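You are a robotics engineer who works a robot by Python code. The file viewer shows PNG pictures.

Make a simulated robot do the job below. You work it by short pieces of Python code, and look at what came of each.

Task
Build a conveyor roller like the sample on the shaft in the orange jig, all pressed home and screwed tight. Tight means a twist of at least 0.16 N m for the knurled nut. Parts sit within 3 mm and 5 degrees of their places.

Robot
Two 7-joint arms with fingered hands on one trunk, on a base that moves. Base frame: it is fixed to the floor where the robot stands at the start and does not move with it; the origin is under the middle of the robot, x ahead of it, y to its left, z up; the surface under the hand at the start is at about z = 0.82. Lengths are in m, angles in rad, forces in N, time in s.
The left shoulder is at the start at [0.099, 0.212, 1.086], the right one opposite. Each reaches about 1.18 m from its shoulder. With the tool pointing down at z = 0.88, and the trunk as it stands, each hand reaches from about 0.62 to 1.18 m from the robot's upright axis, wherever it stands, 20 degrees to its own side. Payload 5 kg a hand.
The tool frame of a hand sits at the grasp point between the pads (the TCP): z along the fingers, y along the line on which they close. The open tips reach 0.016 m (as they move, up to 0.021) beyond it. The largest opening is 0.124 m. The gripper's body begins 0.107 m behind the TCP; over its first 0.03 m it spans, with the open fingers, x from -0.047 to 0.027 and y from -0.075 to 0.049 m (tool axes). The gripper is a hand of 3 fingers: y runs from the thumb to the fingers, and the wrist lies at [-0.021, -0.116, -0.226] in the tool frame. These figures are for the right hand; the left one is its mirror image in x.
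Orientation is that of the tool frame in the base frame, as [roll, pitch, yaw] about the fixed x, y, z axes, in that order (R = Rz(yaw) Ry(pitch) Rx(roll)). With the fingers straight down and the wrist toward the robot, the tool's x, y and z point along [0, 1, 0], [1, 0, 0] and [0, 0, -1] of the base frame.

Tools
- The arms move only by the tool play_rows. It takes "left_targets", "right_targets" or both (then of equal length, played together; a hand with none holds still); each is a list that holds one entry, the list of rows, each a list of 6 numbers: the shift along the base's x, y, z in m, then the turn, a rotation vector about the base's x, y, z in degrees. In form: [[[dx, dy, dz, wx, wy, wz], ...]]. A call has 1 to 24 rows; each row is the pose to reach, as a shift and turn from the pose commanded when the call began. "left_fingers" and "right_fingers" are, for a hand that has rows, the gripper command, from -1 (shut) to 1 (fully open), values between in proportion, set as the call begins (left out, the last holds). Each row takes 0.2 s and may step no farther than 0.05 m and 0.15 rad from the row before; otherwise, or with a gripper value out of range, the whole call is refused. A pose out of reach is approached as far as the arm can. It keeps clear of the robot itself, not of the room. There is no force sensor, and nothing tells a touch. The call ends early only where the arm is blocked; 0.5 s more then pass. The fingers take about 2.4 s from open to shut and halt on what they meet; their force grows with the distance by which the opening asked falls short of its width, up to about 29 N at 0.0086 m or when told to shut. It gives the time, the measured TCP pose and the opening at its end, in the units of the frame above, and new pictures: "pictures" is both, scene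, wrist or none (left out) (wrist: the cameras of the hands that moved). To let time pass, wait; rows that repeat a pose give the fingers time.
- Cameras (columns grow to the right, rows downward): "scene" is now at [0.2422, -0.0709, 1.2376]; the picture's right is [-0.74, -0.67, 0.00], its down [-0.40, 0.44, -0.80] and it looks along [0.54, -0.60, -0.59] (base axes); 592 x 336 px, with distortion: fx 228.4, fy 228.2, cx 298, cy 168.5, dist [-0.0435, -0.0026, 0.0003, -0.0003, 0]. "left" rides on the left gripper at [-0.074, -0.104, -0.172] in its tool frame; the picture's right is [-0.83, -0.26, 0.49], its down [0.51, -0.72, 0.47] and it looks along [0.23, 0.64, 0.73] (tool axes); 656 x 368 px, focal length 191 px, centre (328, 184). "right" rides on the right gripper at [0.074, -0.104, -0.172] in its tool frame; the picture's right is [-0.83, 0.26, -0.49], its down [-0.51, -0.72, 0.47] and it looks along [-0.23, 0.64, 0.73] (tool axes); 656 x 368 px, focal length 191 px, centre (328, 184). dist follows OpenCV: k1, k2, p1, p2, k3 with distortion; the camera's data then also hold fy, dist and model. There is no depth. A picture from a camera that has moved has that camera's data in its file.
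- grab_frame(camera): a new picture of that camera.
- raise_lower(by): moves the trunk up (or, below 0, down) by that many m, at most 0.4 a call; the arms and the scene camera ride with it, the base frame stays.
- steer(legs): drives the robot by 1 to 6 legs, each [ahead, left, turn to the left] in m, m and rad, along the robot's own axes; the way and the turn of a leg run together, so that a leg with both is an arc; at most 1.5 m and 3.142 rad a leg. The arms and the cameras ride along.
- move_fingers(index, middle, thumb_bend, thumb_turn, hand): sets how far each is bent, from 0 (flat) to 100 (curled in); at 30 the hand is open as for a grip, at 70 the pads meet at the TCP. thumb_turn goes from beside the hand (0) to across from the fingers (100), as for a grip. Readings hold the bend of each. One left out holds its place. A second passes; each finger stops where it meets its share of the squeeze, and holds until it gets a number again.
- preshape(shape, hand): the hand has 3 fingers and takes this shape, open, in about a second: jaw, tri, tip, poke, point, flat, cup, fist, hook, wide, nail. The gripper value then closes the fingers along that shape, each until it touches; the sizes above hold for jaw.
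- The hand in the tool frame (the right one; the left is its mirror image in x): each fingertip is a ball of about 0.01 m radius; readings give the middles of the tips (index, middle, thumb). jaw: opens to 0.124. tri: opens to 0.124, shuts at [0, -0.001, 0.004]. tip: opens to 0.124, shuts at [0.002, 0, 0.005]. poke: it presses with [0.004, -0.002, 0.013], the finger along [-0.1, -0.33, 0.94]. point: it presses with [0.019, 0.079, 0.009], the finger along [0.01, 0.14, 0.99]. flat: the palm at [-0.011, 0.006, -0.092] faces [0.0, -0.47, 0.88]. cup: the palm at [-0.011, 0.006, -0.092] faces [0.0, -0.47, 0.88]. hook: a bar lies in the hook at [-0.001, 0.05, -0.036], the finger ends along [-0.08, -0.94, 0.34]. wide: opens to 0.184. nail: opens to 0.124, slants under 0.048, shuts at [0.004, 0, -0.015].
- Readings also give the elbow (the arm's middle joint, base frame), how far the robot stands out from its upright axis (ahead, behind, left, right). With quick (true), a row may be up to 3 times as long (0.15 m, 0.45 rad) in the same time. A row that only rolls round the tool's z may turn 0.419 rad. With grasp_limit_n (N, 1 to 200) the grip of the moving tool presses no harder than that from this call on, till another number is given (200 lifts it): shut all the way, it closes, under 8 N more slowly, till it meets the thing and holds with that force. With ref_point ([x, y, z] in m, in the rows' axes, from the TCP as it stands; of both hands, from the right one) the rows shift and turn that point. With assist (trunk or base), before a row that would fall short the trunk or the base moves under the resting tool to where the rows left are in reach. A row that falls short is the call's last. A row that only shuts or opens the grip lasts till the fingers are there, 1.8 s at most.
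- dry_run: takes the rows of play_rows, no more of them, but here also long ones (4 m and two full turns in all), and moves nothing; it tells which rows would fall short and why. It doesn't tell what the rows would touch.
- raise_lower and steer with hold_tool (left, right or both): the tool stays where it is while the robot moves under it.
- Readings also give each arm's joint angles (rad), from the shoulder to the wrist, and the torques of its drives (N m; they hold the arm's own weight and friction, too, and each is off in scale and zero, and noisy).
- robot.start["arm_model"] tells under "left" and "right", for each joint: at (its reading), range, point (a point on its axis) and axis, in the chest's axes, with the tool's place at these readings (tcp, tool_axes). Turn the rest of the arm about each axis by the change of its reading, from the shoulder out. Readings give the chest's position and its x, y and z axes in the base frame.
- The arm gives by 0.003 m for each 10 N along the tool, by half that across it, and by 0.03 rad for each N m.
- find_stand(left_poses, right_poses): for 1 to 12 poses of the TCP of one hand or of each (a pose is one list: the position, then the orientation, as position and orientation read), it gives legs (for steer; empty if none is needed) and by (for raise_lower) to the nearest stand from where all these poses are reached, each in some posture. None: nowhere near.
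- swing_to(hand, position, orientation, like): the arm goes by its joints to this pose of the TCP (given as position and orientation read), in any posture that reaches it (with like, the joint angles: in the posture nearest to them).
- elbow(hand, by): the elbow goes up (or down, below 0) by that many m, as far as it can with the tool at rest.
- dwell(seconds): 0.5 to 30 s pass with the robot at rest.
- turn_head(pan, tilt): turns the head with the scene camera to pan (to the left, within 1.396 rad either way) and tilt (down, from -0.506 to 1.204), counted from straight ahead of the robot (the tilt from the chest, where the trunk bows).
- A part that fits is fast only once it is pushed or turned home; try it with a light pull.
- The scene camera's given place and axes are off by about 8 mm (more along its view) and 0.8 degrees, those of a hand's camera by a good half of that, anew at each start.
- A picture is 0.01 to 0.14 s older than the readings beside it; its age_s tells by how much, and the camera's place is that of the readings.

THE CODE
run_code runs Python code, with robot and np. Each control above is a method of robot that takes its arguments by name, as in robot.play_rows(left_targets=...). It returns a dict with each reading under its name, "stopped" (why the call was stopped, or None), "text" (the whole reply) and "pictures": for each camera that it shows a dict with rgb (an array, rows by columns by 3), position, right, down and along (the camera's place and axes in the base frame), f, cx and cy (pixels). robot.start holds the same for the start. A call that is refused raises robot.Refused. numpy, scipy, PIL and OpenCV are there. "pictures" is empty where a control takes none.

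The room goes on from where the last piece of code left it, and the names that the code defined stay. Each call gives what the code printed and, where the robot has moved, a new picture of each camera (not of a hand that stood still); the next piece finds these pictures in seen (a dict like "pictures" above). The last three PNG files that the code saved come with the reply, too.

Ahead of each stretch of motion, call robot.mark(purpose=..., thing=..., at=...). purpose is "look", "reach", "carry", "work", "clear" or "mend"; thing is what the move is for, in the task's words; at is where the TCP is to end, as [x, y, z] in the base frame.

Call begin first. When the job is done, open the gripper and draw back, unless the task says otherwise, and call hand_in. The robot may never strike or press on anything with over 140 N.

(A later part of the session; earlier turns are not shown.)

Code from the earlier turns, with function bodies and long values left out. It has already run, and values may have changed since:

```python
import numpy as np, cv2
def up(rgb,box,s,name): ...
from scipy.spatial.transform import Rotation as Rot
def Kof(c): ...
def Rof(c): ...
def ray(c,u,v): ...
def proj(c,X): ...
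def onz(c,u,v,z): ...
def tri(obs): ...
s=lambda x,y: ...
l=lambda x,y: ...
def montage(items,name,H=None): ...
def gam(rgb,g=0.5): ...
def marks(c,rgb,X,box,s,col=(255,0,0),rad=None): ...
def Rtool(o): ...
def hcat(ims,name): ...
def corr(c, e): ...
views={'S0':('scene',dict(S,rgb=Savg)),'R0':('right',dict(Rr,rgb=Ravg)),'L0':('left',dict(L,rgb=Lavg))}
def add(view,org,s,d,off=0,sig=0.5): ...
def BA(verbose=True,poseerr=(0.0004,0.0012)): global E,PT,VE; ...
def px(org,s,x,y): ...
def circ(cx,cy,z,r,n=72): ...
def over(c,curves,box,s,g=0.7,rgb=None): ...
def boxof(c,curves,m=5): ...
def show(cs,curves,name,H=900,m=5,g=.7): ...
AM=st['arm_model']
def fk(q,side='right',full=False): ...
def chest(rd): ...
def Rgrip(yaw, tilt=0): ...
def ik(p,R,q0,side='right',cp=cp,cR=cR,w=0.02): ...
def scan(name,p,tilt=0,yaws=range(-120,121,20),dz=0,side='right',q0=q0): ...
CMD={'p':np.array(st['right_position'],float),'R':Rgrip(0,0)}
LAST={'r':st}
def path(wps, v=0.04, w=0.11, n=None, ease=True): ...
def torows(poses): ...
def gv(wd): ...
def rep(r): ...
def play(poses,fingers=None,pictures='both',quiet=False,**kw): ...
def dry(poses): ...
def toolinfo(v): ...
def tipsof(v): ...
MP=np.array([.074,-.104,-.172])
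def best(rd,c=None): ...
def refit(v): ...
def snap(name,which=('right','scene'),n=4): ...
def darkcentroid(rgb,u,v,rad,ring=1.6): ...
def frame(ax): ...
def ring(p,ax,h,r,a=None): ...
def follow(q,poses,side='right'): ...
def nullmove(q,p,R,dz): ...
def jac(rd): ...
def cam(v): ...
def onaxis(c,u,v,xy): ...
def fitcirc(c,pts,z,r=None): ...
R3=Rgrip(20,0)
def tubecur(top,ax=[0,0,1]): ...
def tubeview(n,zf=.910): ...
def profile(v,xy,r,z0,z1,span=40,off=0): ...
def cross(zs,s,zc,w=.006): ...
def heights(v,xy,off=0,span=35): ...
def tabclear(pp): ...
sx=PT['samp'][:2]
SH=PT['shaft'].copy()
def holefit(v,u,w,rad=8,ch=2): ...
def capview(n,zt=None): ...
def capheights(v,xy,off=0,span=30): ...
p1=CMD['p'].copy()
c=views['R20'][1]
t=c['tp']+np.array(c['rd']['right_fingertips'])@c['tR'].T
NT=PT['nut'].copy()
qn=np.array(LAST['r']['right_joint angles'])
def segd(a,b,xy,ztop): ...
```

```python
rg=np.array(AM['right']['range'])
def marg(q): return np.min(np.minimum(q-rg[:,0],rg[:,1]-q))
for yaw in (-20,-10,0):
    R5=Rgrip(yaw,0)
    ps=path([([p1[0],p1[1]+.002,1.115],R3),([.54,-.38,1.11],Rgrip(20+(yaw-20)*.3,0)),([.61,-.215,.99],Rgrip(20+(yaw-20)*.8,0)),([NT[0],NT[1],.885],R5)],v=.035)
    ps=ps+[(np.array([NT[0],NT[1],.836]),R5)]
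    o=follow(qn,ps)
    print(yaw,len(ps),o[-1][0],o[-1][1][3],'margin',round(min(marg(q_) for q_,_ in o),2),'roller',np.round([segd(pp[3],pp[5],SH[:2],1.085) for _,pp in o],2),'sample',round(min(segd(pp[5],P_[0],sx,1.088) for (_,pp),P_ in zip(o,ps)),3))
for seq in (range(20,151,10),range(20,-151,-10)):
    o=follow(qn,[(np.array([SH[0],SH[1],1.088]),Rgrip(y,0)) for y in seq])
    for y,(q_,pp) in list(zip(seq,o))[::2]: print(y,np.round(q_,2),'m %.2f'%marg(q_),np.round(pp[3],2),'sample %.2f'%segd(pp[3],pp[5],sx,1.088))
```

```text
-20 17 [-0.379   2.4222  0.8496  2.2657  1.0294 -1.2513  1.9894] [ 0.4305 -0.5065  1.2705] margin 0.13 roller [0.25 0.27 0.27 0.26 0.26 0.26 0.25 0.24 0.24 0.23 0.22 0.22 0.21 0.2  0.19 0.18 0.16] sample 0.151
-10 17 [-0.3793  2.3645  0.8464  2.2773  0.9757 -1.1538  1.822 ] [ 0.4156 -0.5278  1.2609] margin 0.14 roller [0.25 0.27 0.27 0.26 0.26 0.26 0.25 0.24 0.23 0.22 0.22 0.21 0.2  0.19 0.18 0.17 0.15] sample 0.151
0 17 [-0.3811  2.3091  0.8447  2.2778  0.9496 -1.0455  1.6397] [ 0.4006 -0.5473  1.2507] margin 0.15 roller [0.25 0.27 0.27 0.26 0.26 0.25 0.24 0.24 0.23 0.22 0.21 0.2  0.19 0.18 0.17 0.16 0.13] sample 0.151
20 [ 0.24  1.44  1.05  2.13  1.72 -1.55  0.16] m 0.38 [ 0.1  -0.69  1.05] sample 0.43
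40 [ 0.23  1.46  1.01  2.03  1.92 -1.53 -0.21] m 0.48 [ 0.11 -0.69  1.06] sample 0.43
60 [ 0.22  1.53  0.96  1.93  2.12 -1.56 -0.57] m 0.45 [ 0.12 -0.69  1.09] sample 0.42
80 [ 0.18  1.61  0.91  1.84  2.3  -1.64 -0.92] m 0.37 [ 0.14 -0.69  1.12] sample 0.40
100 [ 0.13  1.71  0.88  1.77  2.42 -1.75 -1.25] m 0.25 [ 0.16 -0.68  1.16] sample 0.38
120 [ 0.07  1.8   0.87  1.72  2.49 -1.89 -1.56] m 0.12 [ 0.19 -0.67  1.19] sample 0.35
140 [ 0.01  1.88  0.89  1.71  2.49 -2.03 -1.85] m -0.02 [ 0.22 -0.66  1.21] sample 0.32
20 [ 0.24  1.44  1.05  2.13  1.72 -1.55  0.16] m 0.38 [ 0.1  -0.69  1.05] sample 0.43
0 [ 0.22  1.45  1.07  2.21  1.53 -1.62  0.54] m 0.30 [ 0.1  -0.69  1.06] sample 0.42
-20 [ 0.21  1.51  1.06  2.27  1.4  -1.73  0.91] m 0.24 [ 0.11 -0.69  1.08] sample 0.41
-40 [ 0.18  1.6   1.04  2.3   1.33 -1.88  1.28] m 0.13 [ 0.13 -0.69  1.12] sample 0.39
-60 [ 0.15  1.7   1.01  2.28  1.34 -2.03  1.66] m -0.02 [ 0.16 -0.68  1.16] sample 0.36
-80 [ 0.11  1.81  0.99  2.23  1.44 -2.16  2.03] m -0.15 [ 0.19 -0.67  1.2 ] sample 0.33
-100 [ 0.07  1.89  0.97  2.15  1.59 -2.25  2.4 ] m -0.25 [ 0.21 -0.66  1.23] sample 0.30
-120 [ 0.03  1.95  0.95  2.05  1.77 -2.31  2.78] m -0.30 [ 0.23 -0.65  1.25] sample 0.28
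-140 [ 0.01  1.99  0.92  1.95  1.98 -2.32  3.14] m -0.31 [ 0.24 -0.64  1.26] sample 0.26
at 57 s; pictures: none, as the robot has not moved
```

```python
R5=Rgrip(-5,0)
robot.mark(purpose='reach',thing='knurled nut',at=[NT[0]+.002,NT[1]+.002,.838])
ps=path([([p1[0],p1[1]+.002,1.115],R3),([.54,-.38,1.11],Rgrip(12,0)),([.61,-.215,.99],Rgrip(0,0)),([NT[0]+.001,NT[1]+.001,.885],R5)],v=.033)
d=dry(ps)
if 'every row is in reach' in d['text']:
    r=play(ps,gv(.056)); snap('22')
    cur=[circ(*NT[:2],NT[2],.016),circ(*NT[:2],NT[2],.006),circ(*NT[:2],.821,.016)]
    hcat([over(cam('R22'),cur,(285,215,345,272),14),over(cam('S22'),cur,(165,165,225,235),12)],'a.png')
```

```text
every row is in reach
right fingertips at the last pose, as now bent (base frame): [[0.707, -0.147, 0.88], [0.705, -0.172, 0.88], [0.62, -0.149, 0.882]]
t 61.2 stopped None pos [ 0.6646 -0.1539  0.8856] err mm [ 0.1 -1.7  0.6] rot err deg [-0.03  0.27  0.03] w 0.0557
  tips [[0.0091, 0.0384, 0.0054], [-0.0163, 0.0384, 0.005], [-0.0001, -0.0389, 0.003]] bend [52.0, 52.0, 52.0, 100.0]
  q [-0.319, 2.302, 0.913, 2.274, 1.084, -1.138, 1.634] tau [43.79, 5.67, 19.92, -9.65, -1.48, -0.32, 0.6] elbow [0.3867, -0.5484, 1.2663] chest [0.0831, 0.0004, 1.0994]
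best tool [ 0.6654 -0.1547  0.8857] -cmd mm [ 0.9 -2.5  0.7] rot [ 0.03  0.2  -0.02]
at 61 s; pictures: scene, right, a.png
```

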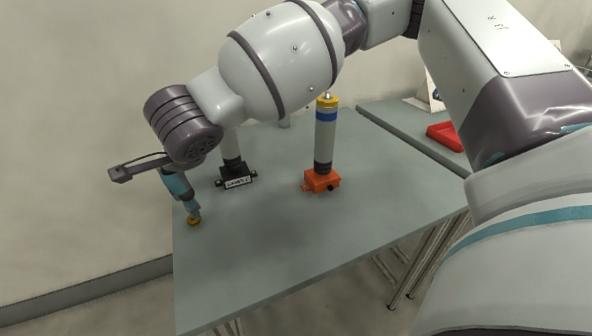

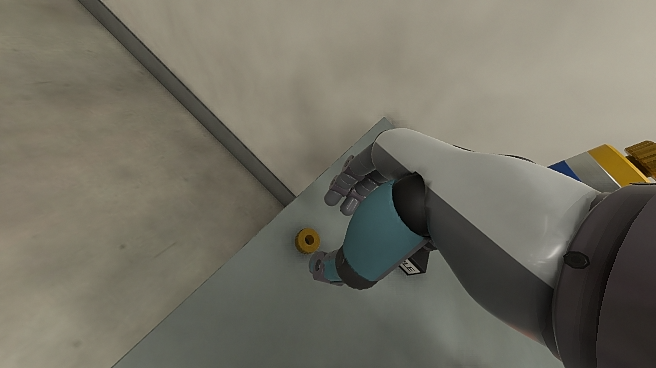

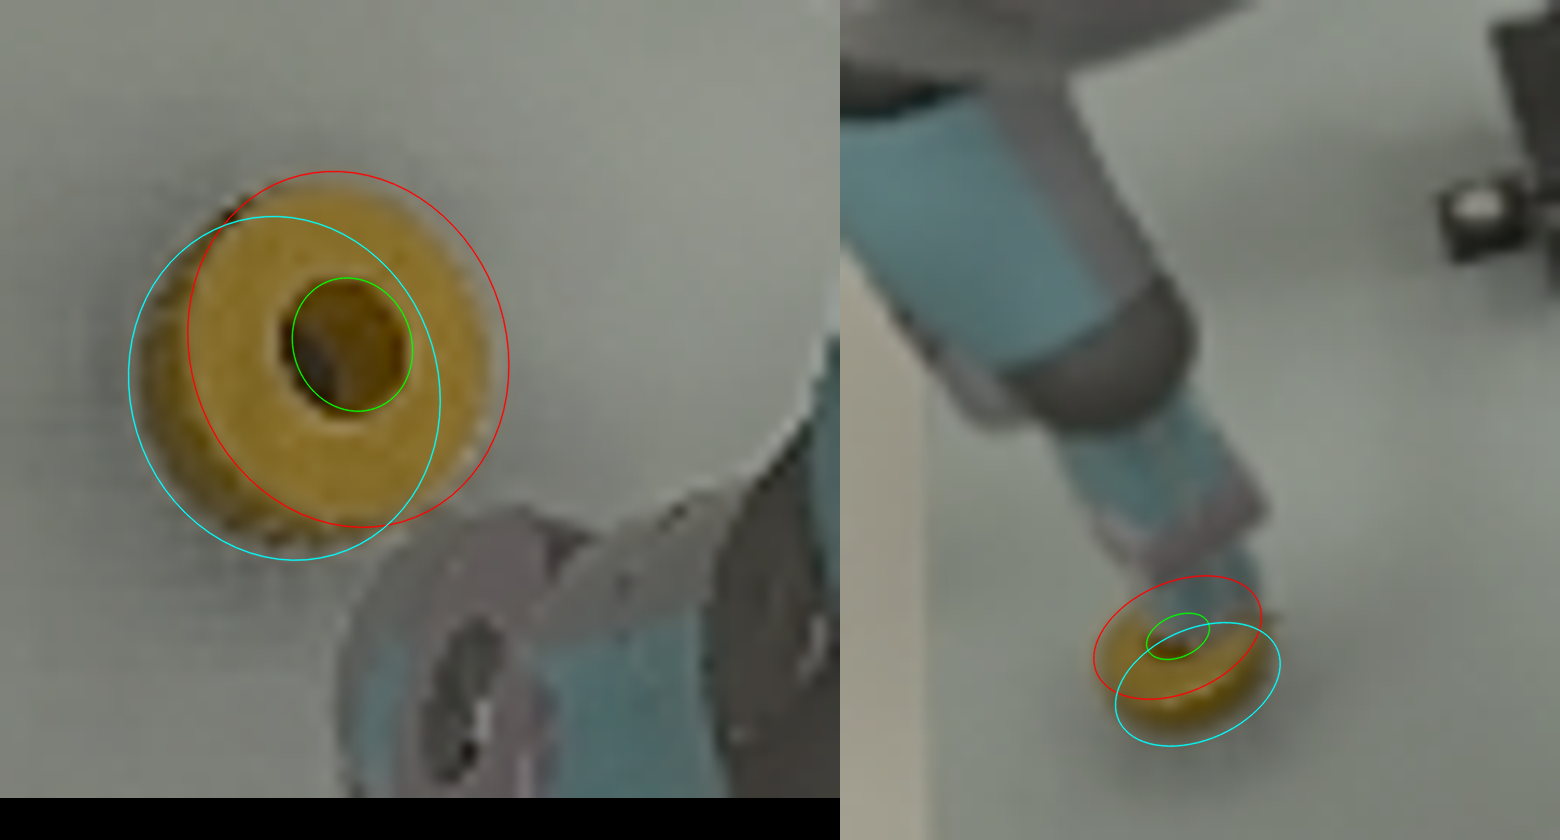

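```python
add('R22',(285,215),14,{'nut':(343,349)},sig=.3)
BA(False); NT=PT['nut'].copy(); print(NT,PT['corner'],PT['sFRb'],VE['R22'])
ims=[]
for v in ('R22','R2','R7'):
    cur=[circ(*NT[:2],NT[2],.0145),circ(*NT[:2],NT[2],.0065),circ(*NT[:2],NT[2]-.012,.015)]
    c=cam(v); ims.append(over(c,cur,boxof(c,cur,4),{'R22':16,'R2':13,'R7':18}[v]))
hcat(ims,'a.png')
```

```text
[ 0.6632 -0.153   0.8346] [ 1.1045 -0.2887  0.8211] [ 0.6766 -0.3404  0.821 ] [ 0.0001 -0.0001  0.      0.0002  0.0001 -0.    ]
at 61 s; pictures: a.png
```

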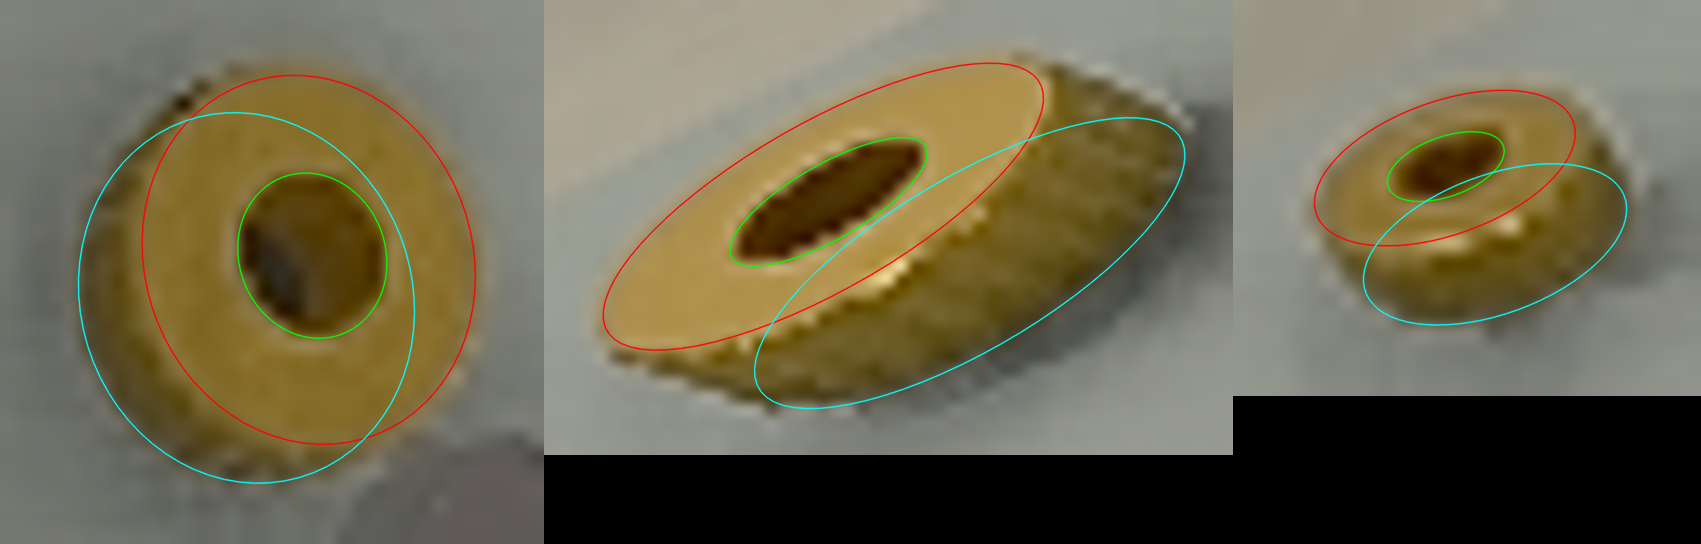

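```python
nl0=np.array([-.0022,-.002,0])
G4=NT-R5@nl0; G4[2]=.8372
ps=path([(G4-[.0005,-.0015,.0006],R5)],v=.016)
r=play(ps,gv(.046),pictures='none'); print(best(r)[0]-G4)
r=play([(CMD['p'],CMD['R'])],-1,grasp_limit_n=10); snap('23')
cur=[circ(*NT[:2],NT[2],.015),circ(*NT[:2],NT[2],.0065),circ(*NT[:2],NT[2]-.012,.0155)]
hcat([over(cam('R23'),cur,(295,190,365,270),12),over(cam('S23'),cur,(170,185,220,235),14)],'a.png')
```

```text
t 62.8 stopped None pos [ 0.6644 -0.1501  0.8376] err mm [-0.5 -0.6  1. ] rot err deg [-0.01 -0.09  0.08] w 0.0465
  tips [[0.0087, 0.0319, 0.0053], [-0.016, 0.033, 0.0054], [0.0006, -0.0342, 0.0031]] bend [55.0, 55.0, 54.0, 100.0]
  q [-0.398, 2.325, 0.887, 2.278, 0.972, -1.126, 1.71] tau [45.18, 6.08, 20.35, -9.33, -1.62, -0.44, 0.66] elbow [0.4081, -0.5409, 1.2447] chest [0.0829, -0.0, 1.0968]
[-0.0012  0.0008  0.0002]
t 64.3 stopped None pos [ 0.6654 -0.1478  0.8375] err mm [0.5 1.7 0.9] rot err deg [0.   0.03 0.08] w 0.0236
  tips [[0.0091, 0.0183, 0.0053], [-0.0154, 0.0189, 0.0049], [-0.0003, -0.0262, 0.0036]] bend [64.0, 64.0, 60.0, 100.0]
  q [-0.4, 2.327, 0.888, 2.278, 0.97, -1.126, 1.714] tau [45.75, 4.78, 19.86, -8.72, -1.68, -0.43, 0.68] elbow [0.4101, -0.5397, 1.2437] chest [0.0829, 0.0001, 1.0968]
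best tool [ 0.6647 -0.1488  0.8372] -cmd mm [-0.2  0.7  0.6] rot [0.03 0.02 0.11]
at 64 s; pictures: scene, right, a.png
```

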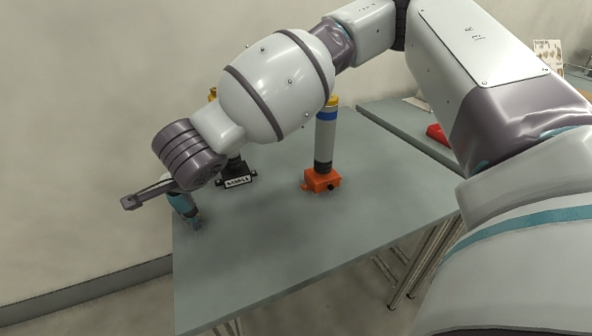

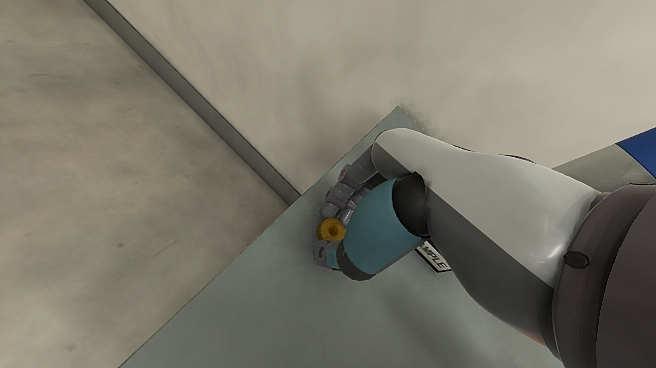

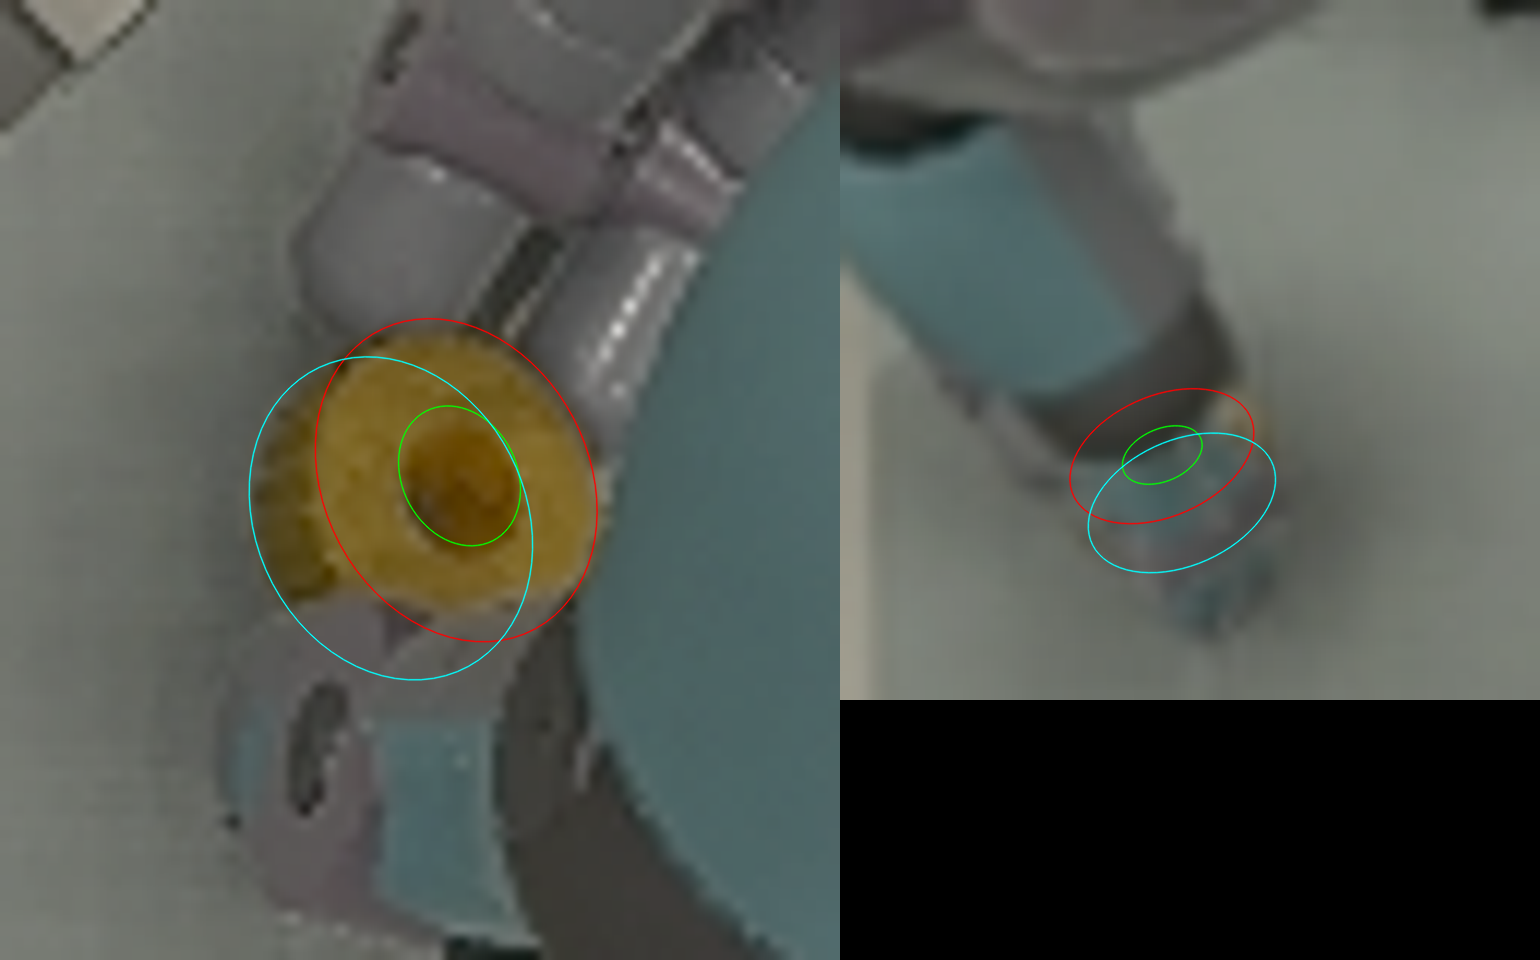

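```python
def nuthole(v,u=333,w=230):
    return holefit(v,u,w,7.5,ch=1)
print(nuthole('R23'))
robot.mark(purpose='carry',thing='knurled nut',at=[SH[0],SH[1],1.098])
p0=CMD['p'].copy()
r=play([(p0+[0,0,d],R5) for d in (.004,.011,.02,.032,.045)]); snap('24')
print(nuthole('R24'))
hcat([over(cam('R'+n),[],(295,190,365,270),11) for n in ('23','24')],'a.png')
qn=np.array(LAST['r']['right_joint angles'])
for yaw in (90,110):
    ps=path([([.61,-.215,1.0],Rgrip(5,0)),([.545,-.36,1.12],Rgrip(yaw*.5,0)),([SH[0],SH[1],1.115],Rgrip(yaw,0))],v=.035,w=.12)
    o=follow(qn,ps)
    print(yaw,len(ps),o[-1][0],o[-1][1][3],'margin',round(min(marg(q_) for q_,_ in o),2),'roller',np.round([segd(pp[3],pp[5],SH[:2],1.085) for _,pp in o],2),'sample',round(min(segd(pp[5],P_[0],sx,1.088) for (_,pp),P_ in zip(o,ps)),3))
    seq=range(yaw,-121,-10)
    o=follow(o[-1][0],[(np.array([SH[0],SH[1],1.088]),Rgrip(y,0)) for y in seq])
    print([(y,round(marg(q_),2)) for y,(q_,pp) in zip(seq,o)])
```

```text
(np.float64(332.8097650852142), np.float64(230.7623215108245), np.float64(4.881530154766729))
t 65.7 stopped None pos [ 0.6638 -0.1493  0.8837] err mm [-1.1  0.2  2.1] rot err deg [ 0.11 -0.1   0.08] w 0.0233
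  tips [[0.0091, 0.0183, 0.0053], [-0.0144, 0.0189, 0.0034], [0.0001, -0.0238, 0.0031]] bend [64.0, 64.0, 61.0, 100.0]
  q [-0.316, 2.314, 0.911, 2.278, 1.082, -1.136, 1.649] tau [43.36, 5.78, 20.06, -10.29, -1.63, -0.42, 0.55] elbow [0.3926, -0.5442, 1.2693] chest [0.0827, 0.0002, 1.0968]
best tool [ 0.6639 -0.1493  0.8837] -cmd mm [-1.   0.1  2.1] rot [ 0.08 -0.02  0.07]
(np.float64(334.07100840336136), np.float64(229.83025210084034), np.float64(4.720348719413148))
90 19 [ 0.0704  1.6854  1.0334  1.7677  2.39   -1.7335 -1.0554] [ 0.1599 -0.6833  1.1475] margin 0.17 roller [0.17 0.18 0.19 0.2  0.21 0.21 0.22 0.23 0.24 0.25 0.25 0.25 0.25 0.25 0.26 0.26 0.26 0.26 0.26] sample 0.15
[(90, np.float64(0.3)), (80, np.float64(0.36)), (70, np.float64(0.41)), (60, np.float64(0.45)), (50, np.float64(0.47)), (40, np.float64(0.49)), (30, np.float64(0.44)), (20, np.float64(0.39)), (10, np.float64(0.34)), (0, np.float64(0.3)), (-10, np.float64(0.27)), (-20, np.float64(0.25)), (-30, np.float64(0.2)), (-40, np.float64(0.12)), (-50, np.float64(0.04)), (-60, np.float64(-0.04)), (-70, np.float64(-0.11)), (-80, np.float64(-0.18)), (-90, np.float64(-0.23)), (-100, np.float64(-0.28)), (-110, np.float64(-0.32)), (-120, np.float64(-0.34))]
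110 22 [-0.0085  1.768   1.0504  1.7083  2.4783 -1.873  -1.3565] [ 0.1874 -0.6746  1.174 ] margin 0.13 roller [0.17 0.18 0.19 0.2  0.21 0.21 0.22 0.22 0.23 0.23 0.24 0.25 0.25 0.25 0.25 0.25 0.25 0.25 0.25 0.25 0.25 0.25] sample 0.15
[(110, np.float64(0.16)), (100, np.float64(0.23)), (90, np.float64(0.3)), (80, np.float64(0.36)), (70, np.float64(0.41)), (60, np.float64(0.45)), (50, np.float64(0.48)), (40, np.float64(0.49)), (30, np.float64(0.44)), (20, np.float64(0.39)), (10, np.float64(0.34)), (0, np.float64(0.3)), (-10, np.float64(0.27)), (-20, np.float64(0.25)), (-30, np.float64(0.2)), (-40, np.float64(0.12)), (-50, np.float64(0.04)), (-60, np.float64(-0.04)), (-70, np.float64(-0.12)), (-80, np.float64(-0.18)), (-90, np.float64(-0.24)), (-100, np.float64(-0.29)), (-110, np.float64(-0.33)), (-120, np.float64(-0.35))]
at 66 s; pictures: scene, right, a.png
```

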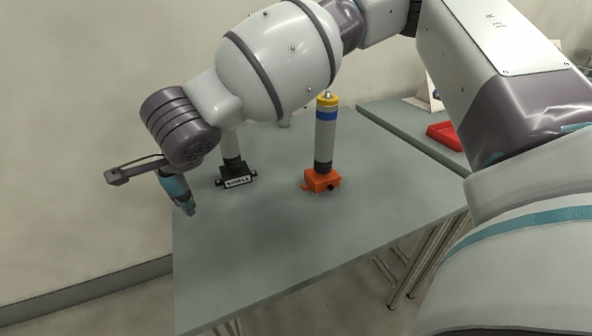

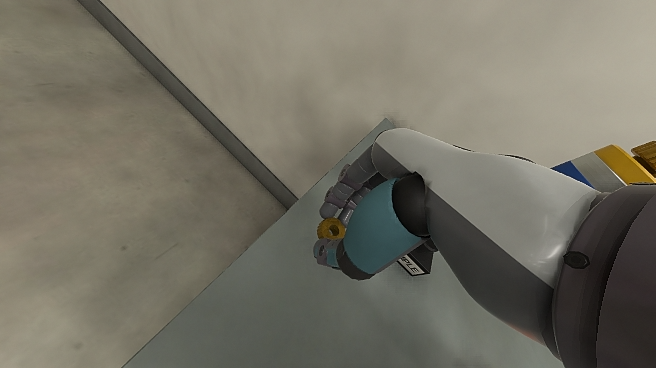

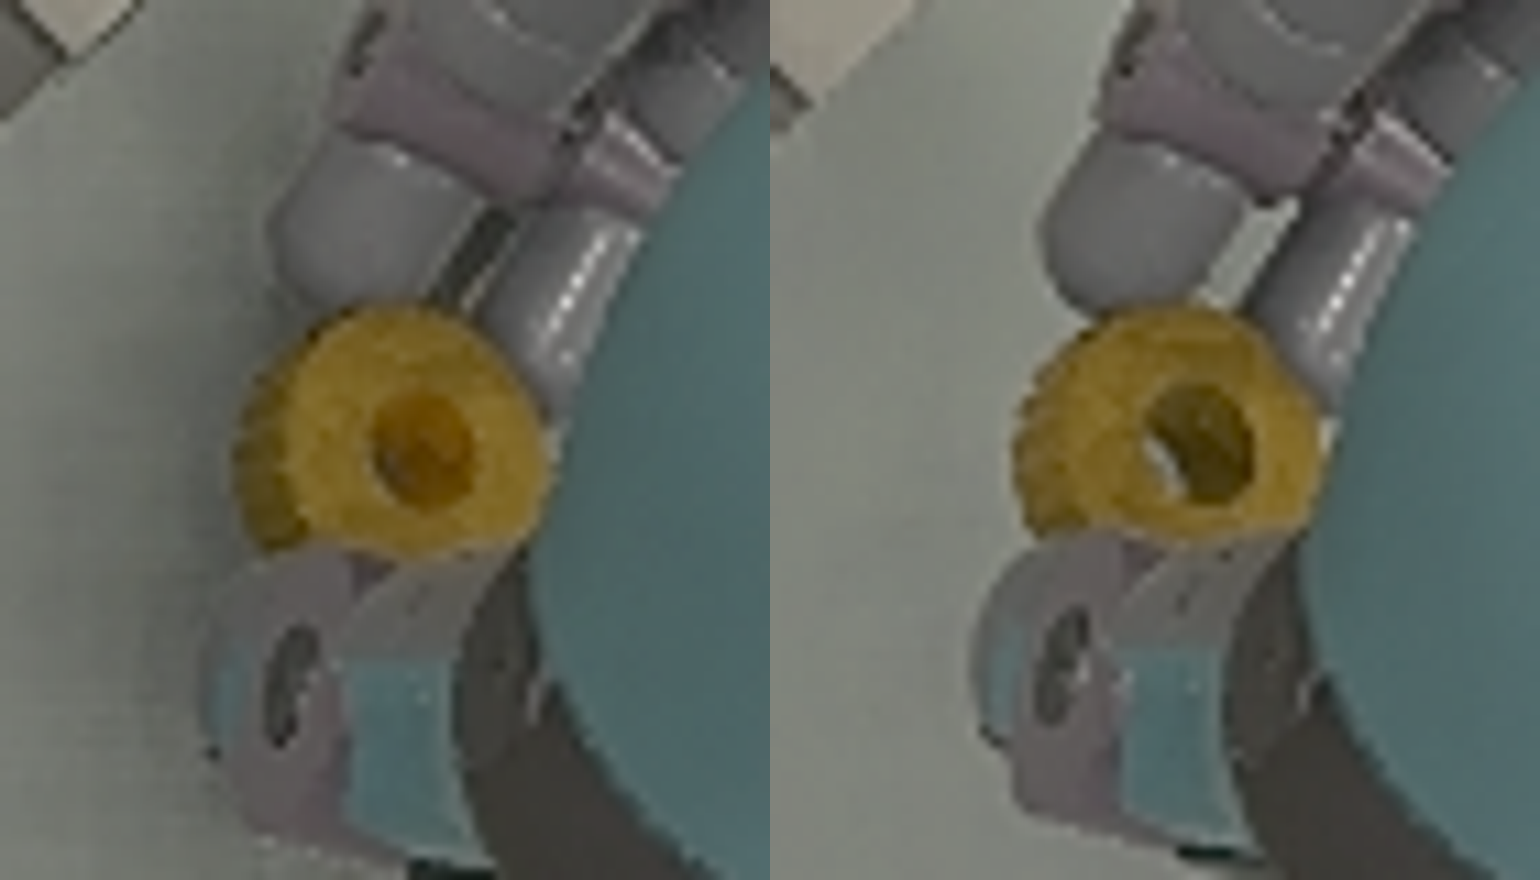

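```python
def follow2(q,poses,c0,C0):
    out=[]
    for p,R in poses:
        for it in range(6):
            a,B,pts,axs=fk(q,'right',True)
            e=np.concatenate([C0.T@(p-c0)-a,Rot.from_matrix(C0.T@R@B.T).as_rotvec()])
            J=np.array([np.concatenate([np.cross(axs[i],a-pts[i]),axs[i]]) for i in range(7)]).T
            q=q+np.linalg.pinv(J)@e
        out.append((q.copy(),c0+pts@C0.T))
    return out
c0,C0=chest(LAST['r'])
qs=np.array([0.223,1.426,1.03,2.15,1.696,-1.525,0.171]); Pn=np.array([SH[0],SH[1],1.088])
for dz in (0,.1,.2):
    cc=c0+[0,0,dz]
    q=follow2(qs,[(Pn,R3)]*3,cc,C0)[-1][0]
    for steps in (-60,-30,0,30,60,90):
        q2=q.copy()
        for i in range(abs(steps)):
            a,B,pts,axs=fk(q2,'right',True)
            J=np.array([np.concatenate([np.cross(axs[i],a-pts[i]),axs[i]]) for i in range(7)]).T
            n=np.linalg.svd(J)[2][-1]; n*=np.sign(n[2])*np.sign(steps)
            q2=follow2(q2+.02*n,[(Pn,R3)],cc,C0)[0][0]
        lim=[]
        for seq in (range(20,181,10),range(20,-181,-10)):
            o=follow2(q2,[(Pn,Rgrip(y,0)) for y in seq],cc,C0); ok=None
            for y,(q_,pp) in zip(seq,o):
                if marg(q_)<.08: break
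                ok=y
            lim.append(ok)
        print(dz,steps,np.round(q2,2),'elbow',np.round(cc+C0@fk(q2,'right',True)[2][3],2),lim)
```

```text
0 -60 [ 1.1   1.19  0.42  2.13  1.56 -1.89  0.19] elbow [ 0.2  -0.66  0.95] [50, -10]
0 -30 [ 0.69  1.38  0.67  2.12  1.67 -1.65  0.18] elbow [ 0.13 -0.69  1.02] [130, -50]
0 0 [ 0.24  1.44  1.05  2.12  1.72 -1.55  0.17] elbow [ 0.1  -0.69  1.05] [120, -40]
0 30 [-0.2   1.46  1.45  2.12  1.75 -1.49  0.16] elbow [ 0.09 -0.69  1.07] [110, -40]
0 60 [-0.64  1.46  1.86  2.12  1.78 -1.44  0.15] elbow [ 0.08 -0.69  1.09] [110, -40]
0 90 [-1.08  1.43  2.26  2.12  1.81 -1.37  0.13] elbow [ 0.06 -0.69  1.11] [None, None]
0.1 -60 [ 0.96  0.9   0.55  2.22  1.34 -2.01  0.06] elbow [ 0.22 -0.6   0.93] [None, None]
0.1 -30 [ 0.6   1.16  0.67  2.22  1.49 -1.67  0.12] elbow [ 0.12 -0.66  1.02] [100, -90]
0.1 0 [ 0.16  1.3   0.97  2.22  1.58 -1.46  0.12] elbow [ 0.07 -0.68  1.09] [140, -50]
0.1 30 [-0.29  1.35  1.34  2.22  1.64 -1.33  0.12] elbow [ 0.05 -0.69  1.14] [130, -50]
0.1 60 [-0.74  1.36  1.72  2.22  1.68 -1.23  0.11] elbow [ 0.03 -0.69  1.18] [120, -50]
0.1 90 [-1.19  1.32  2.09  2.22  1.74 -1.11  0.09] elbow [ 0.02 -0.68  1.22] [None, None]
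0.2 -60 [ 0.71  0.79  0.61  2.26  1.21 -1.87 -0.07] elbow [ 0.15 -0.56  0.96] [50, 0]
0.2 -30 [ 0.49  0.98  0.65  2.26  1.32 -1.63  0.01] elbow [ 0.09 -0.62  1.03] [100, -20]
0.2 0 [ 0.09  1.19  0.85  2.26  1.43 -1.34  0.06] elbow [ 0.04 -0.66  1.14] [180, -20]
0.2 30 [-0.36  1.28  1.18  2.26  1.5  -1.15  0.09] elbow [ 0.02 -0.68  1.22] [160, -20]
0.2 60 [-0.82  1.31  1.54  2.26  1.55 -1.02  0.09] elbow [ 0.01 -0.68  1.27] [140, -20]
0.2 90 [-1.27  1.29  1.91  2.26  1.6  -0.88  0.09] elbow [ 0.01 -0.68  1.33] [None, None]
at 66 s; pictures: none, as the robot has not moved
```

```python
def toolpt(v,u,w,zt):
    c=cam(v); t=views[v][1]; o_=t['tR'].T@(c['position']-t['tp']); d=t['tR'].T@ray(c,u,w); return o_+d*(zt-o_[2])/d[2]
nl=toolpt('R24',333.5,229.8,.0026); print('nut top in tool',nl,toolpt('R23',333.1,230.4,.0026))
Y0=110; R6=Rgrip(Y0,0)
tgt=SH-R6@nl; tgt[2]=1.0845+.0126+.0026+.007; print(tgt)
robot.mark(purpose='carry',thing='knurled nut',at=[tgt[0],tgt[1],1.097])
ps=path([([.61,-.215,1.0],Rgrip(10,0)),([.55,-.35,1.12],Rgrip(55,0)),(tgt+[.002,.012,.014],Rgrip(103,0)),(tgt,R6)],v=.04,w=.125)
print(len(ps)); d=dry(ps)
if 'every row is in reach' in d['text']:
    r=play(ps); snap('25')
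    c=views['R25'][1]; top=c['tp']+c['tR']@nl; print((top-SH)*1000)
    def nutview(n,name='a.png',top=None):
        c=views['R'+n][1]; top=c['tp']+c['tR']@nl if top is None else top
        cur=[circ(*top[:2],top[2],.015),circ(*top[:2],top[2],.0063),circ(*top[:2],top[2]-.0125,.0155),circ(*SH[:2],SH[2],.005),circ(*SH[:2],1.072,.025),circ(*SH[:2],1.0735,.013)]
        hcat([over(cam('R'+n),cur,(280,195,360,280),11),over(cam('S'+n),cur,(305,70,350,120),18)],name)
    nutview('25')
```

```text
nut top in tool [-0.0053 -0.0015  0.0026] [-0.005  -0.0024  0.0026]
[ 0.5205 -0.4736  1.1067]
20
every row is in reach
right fingertips at the last pose, as now bent (base frame): [[0.506, -0.46, 1.102], [0.528, -0.451, 1.103], [0.529, -0.497, 1.104]]
t 70.2 stopped None pos [ 0.5204 -0.4738  1.1079] err mm [-0.1 -0.2  1.2] rot err deg [-0.05 -0.14  0.03] w 0.0233
  tips [[0.0079, 0.0177, 0.0042], [-0.0144, 0.0189, 0.0034], [0.0008, -0.0239, 0.0022]] bend [65.0, 64.0, 61.0, 100.0]
  q [-0.014, 1.745, 1.059, 1.731, 2.468, -1.873, -1.351] tau [29.98, 19.15, 21.23, -9.21, 1.33, -0.41, 0.74] elbow [0.1826, -0.6782, 1.1636] chest [0.0829, 0.0002, 1.0971]
best tool [ 0.5203 -0.474   1.1084] -cmd mm [-0.2 -0.4  1.7] rot [-0.03 -0.15  0.04]
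[-0.2236 -0.3604 21.2761]
at 70 s; pictures: scene, right, a.png
```

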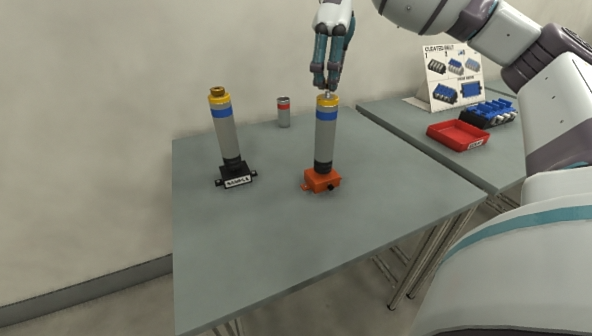

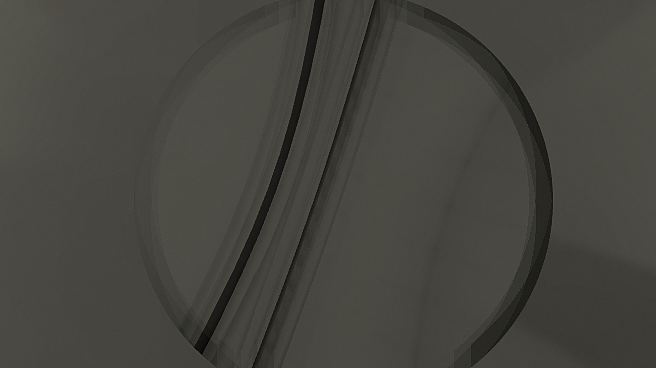

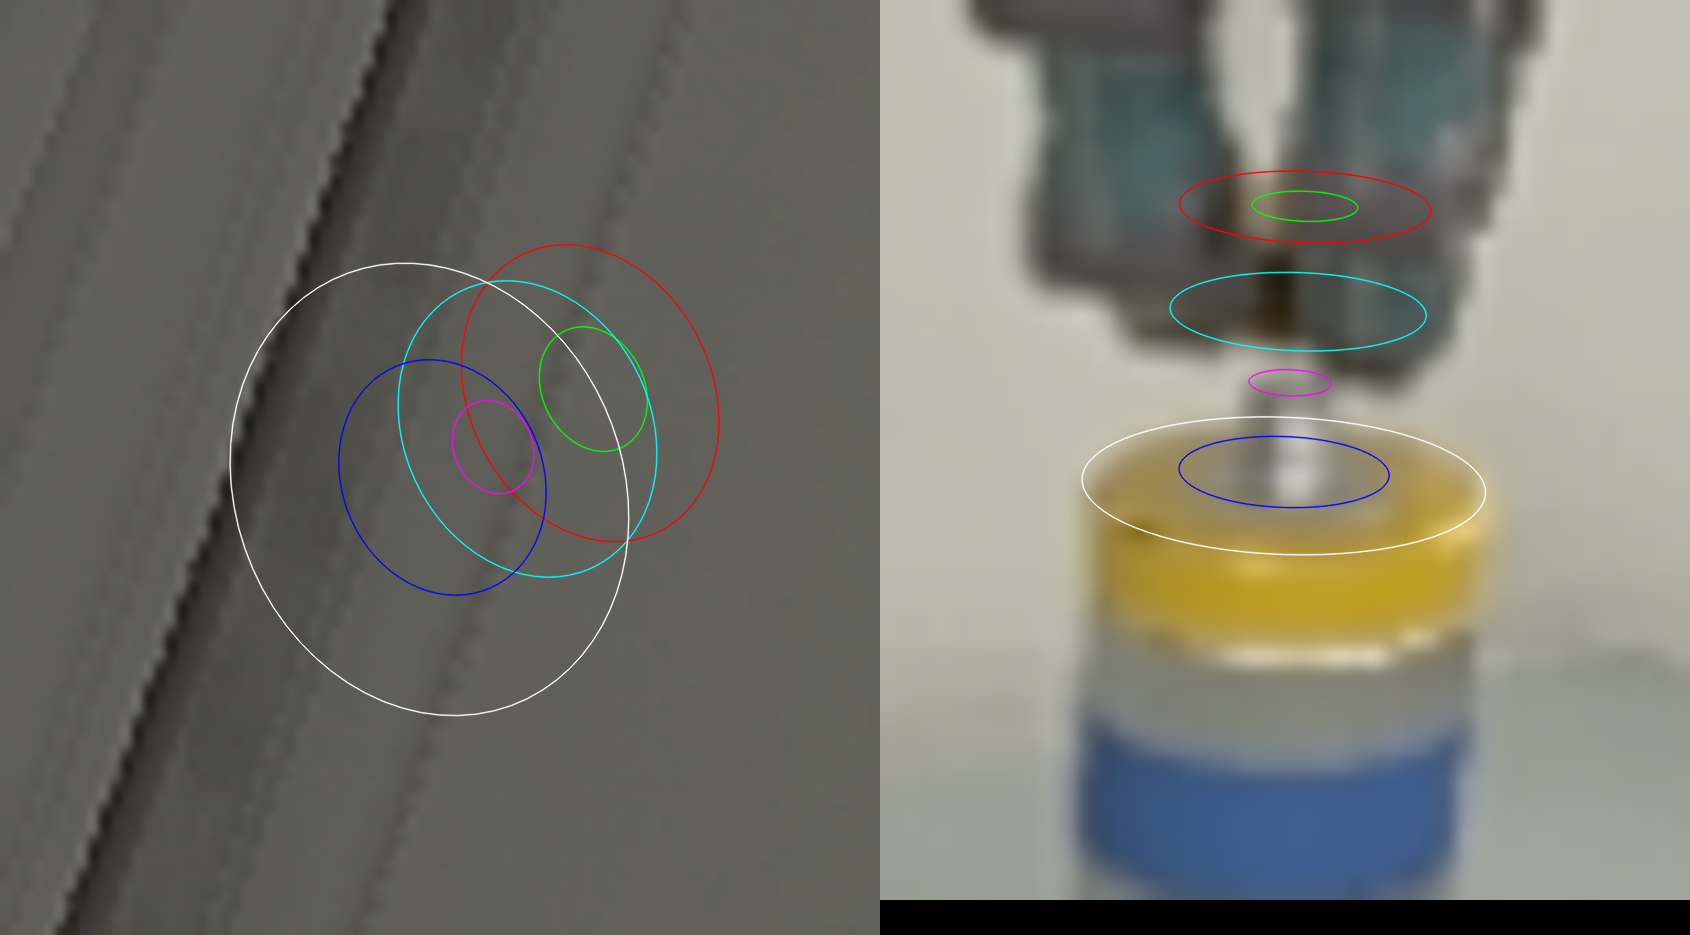

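```python
qn=np.array(LAST['r']['right_joint angles'])
seq=list(range(110,-71,-10))
o=follow(qn,[(np.array([SH[0],SH[1],1.095]),Rgrip(y,0)) for y in seq])
for y,(q_,pp) in zip(seq,o):
    cpos=np.array([SH[0],SH[1],1.095])+Rgrip(y,0)@MP
    a,b=pp[5],pp[4]; u=(b-a)/np.linalg.norm(b-a); s=(cpos-a)@u
    print(y,'along forearm %.3f'%s,'off axis %.3f'%np.linalg.norm(cpos-a-s*u),'margin %.2f'%marg(q_))
d=robot.dry_run(right_targets=[[[0,0,-.01,0,0,-a] for a in range(10,241,10)]]); print(d['text'])
```

```text
110 along forearm 0.108 off axis 0.021 margin 0.15
100 along forearm 0.106 off axis 0.030 margin 0.23
90 along forearm 0.101 off axis 0.044 margin 0.29
80 along forearm 0.093 off axis 0.059 margin 0.35
70 along forearm 0.083 off axis 0.072 margin 0.40
60 along forearm 0.070 off axis 0.085 margin 0.44
50 along forearm 0.056 off axis 0.095 margin 0.47
40 along forearm 0.040 off axis 0.103 margin 0.48
30 along forearm 0.023 off axis 0.108 margin 0.44
20 along forearm 0.005 off axis 0.110 margin 0.40
10 along forearm -0.012 off axis 0.109 margin 0.35
0 along forearm -0.027 off axis 0.106 margin 0.31
-10 along forearm -0.041 off axis 0.102 margin 0.28
-20 along forearm -0.052 off axis 0.097 margin 0.25
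-30 along forearm -0.060 off axis 0.092 margin 0.19
-40 along forearm -0.064 off axis 0.089 margin 0.11
-50 along forearm -0.065 off axis 0.089 margin 0.03
-60 along forearm -0.062 off axis 0.091 margin -0.05
-70 along forearm -0.057 off axis 0.094 margin -0.12
every row is in reach
right fingertips at the last pose, as now bent (base frame): [[0.515, -0.493, 1.092], [0.497, -0.479, 1.093], [0.536, -0.456, 1.094]]
at 70 s; pictures: scene
```

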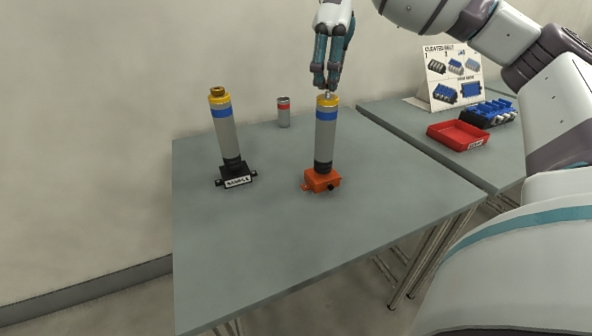

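```python
def axpose(yaw,z,ctr=None,off=None):
    ctr=AX if ctr is None else ctr; off=nl if off is None else off
    R=Rgrip(yaw,0); p=np.array([ctr[0],ctr[1],0])-R@np.array([off[0],off[1],0]); p[2]=z; return (p,R)
AX=SH[:2].copy()
robot.mark(purpose='mend',thing='knurled nut',at=axpose(55,1.104)[0].tolist())
ys=[106,99,91,83,75,67,60,56,55]
r=play([axpose(y,z) for y,z in zip(ys,np.linspace(1.1067,1.1035,len(ys)))]); snap('26')
c=views['R26'][1]; top=c['tp']+c['tR']@nl; print((top-SH)*1000)
nutview('26')
hcat([over(cam('R'+n),[],(295,190,365,270),11) for n in ('24','26')],'b.png')
```

```text
t 72.5 stopped None pos [ 0.5219 -0.4698  1.1032] err mm [-0.7 -0.8 -0.3] rot err deg [ 0.3   0.07 -0.04] w 0.0236
  tips [[0.009, 0.0177, 0.0051], [-0.0156, 0.02, 0.005], [-0.0001, -0.0239, 0.0038]] bend [65.0, 64.0, 60.0, 100.0]
  q [0.141, 1.529, 1.084, 1.946, 2.101, -1.562, -0.461] tau [21.52, 21.08, 20.3, -8.41, 0.73, 0.56, 0.66] elbow [0.1188, -0.6934, 1.0882] chest [0.0831, 0.0002, 1.0971]
best tool [ 0.5228 -0.4701  1.1037] -cmd mm [ 0.2 -1.1  0.2] rot [ 0.26  0.04 -0.01]
[ 0.2437 -1.0803 16.4699]
at 72 s; pictures: scene, right, a.png, b.png
```

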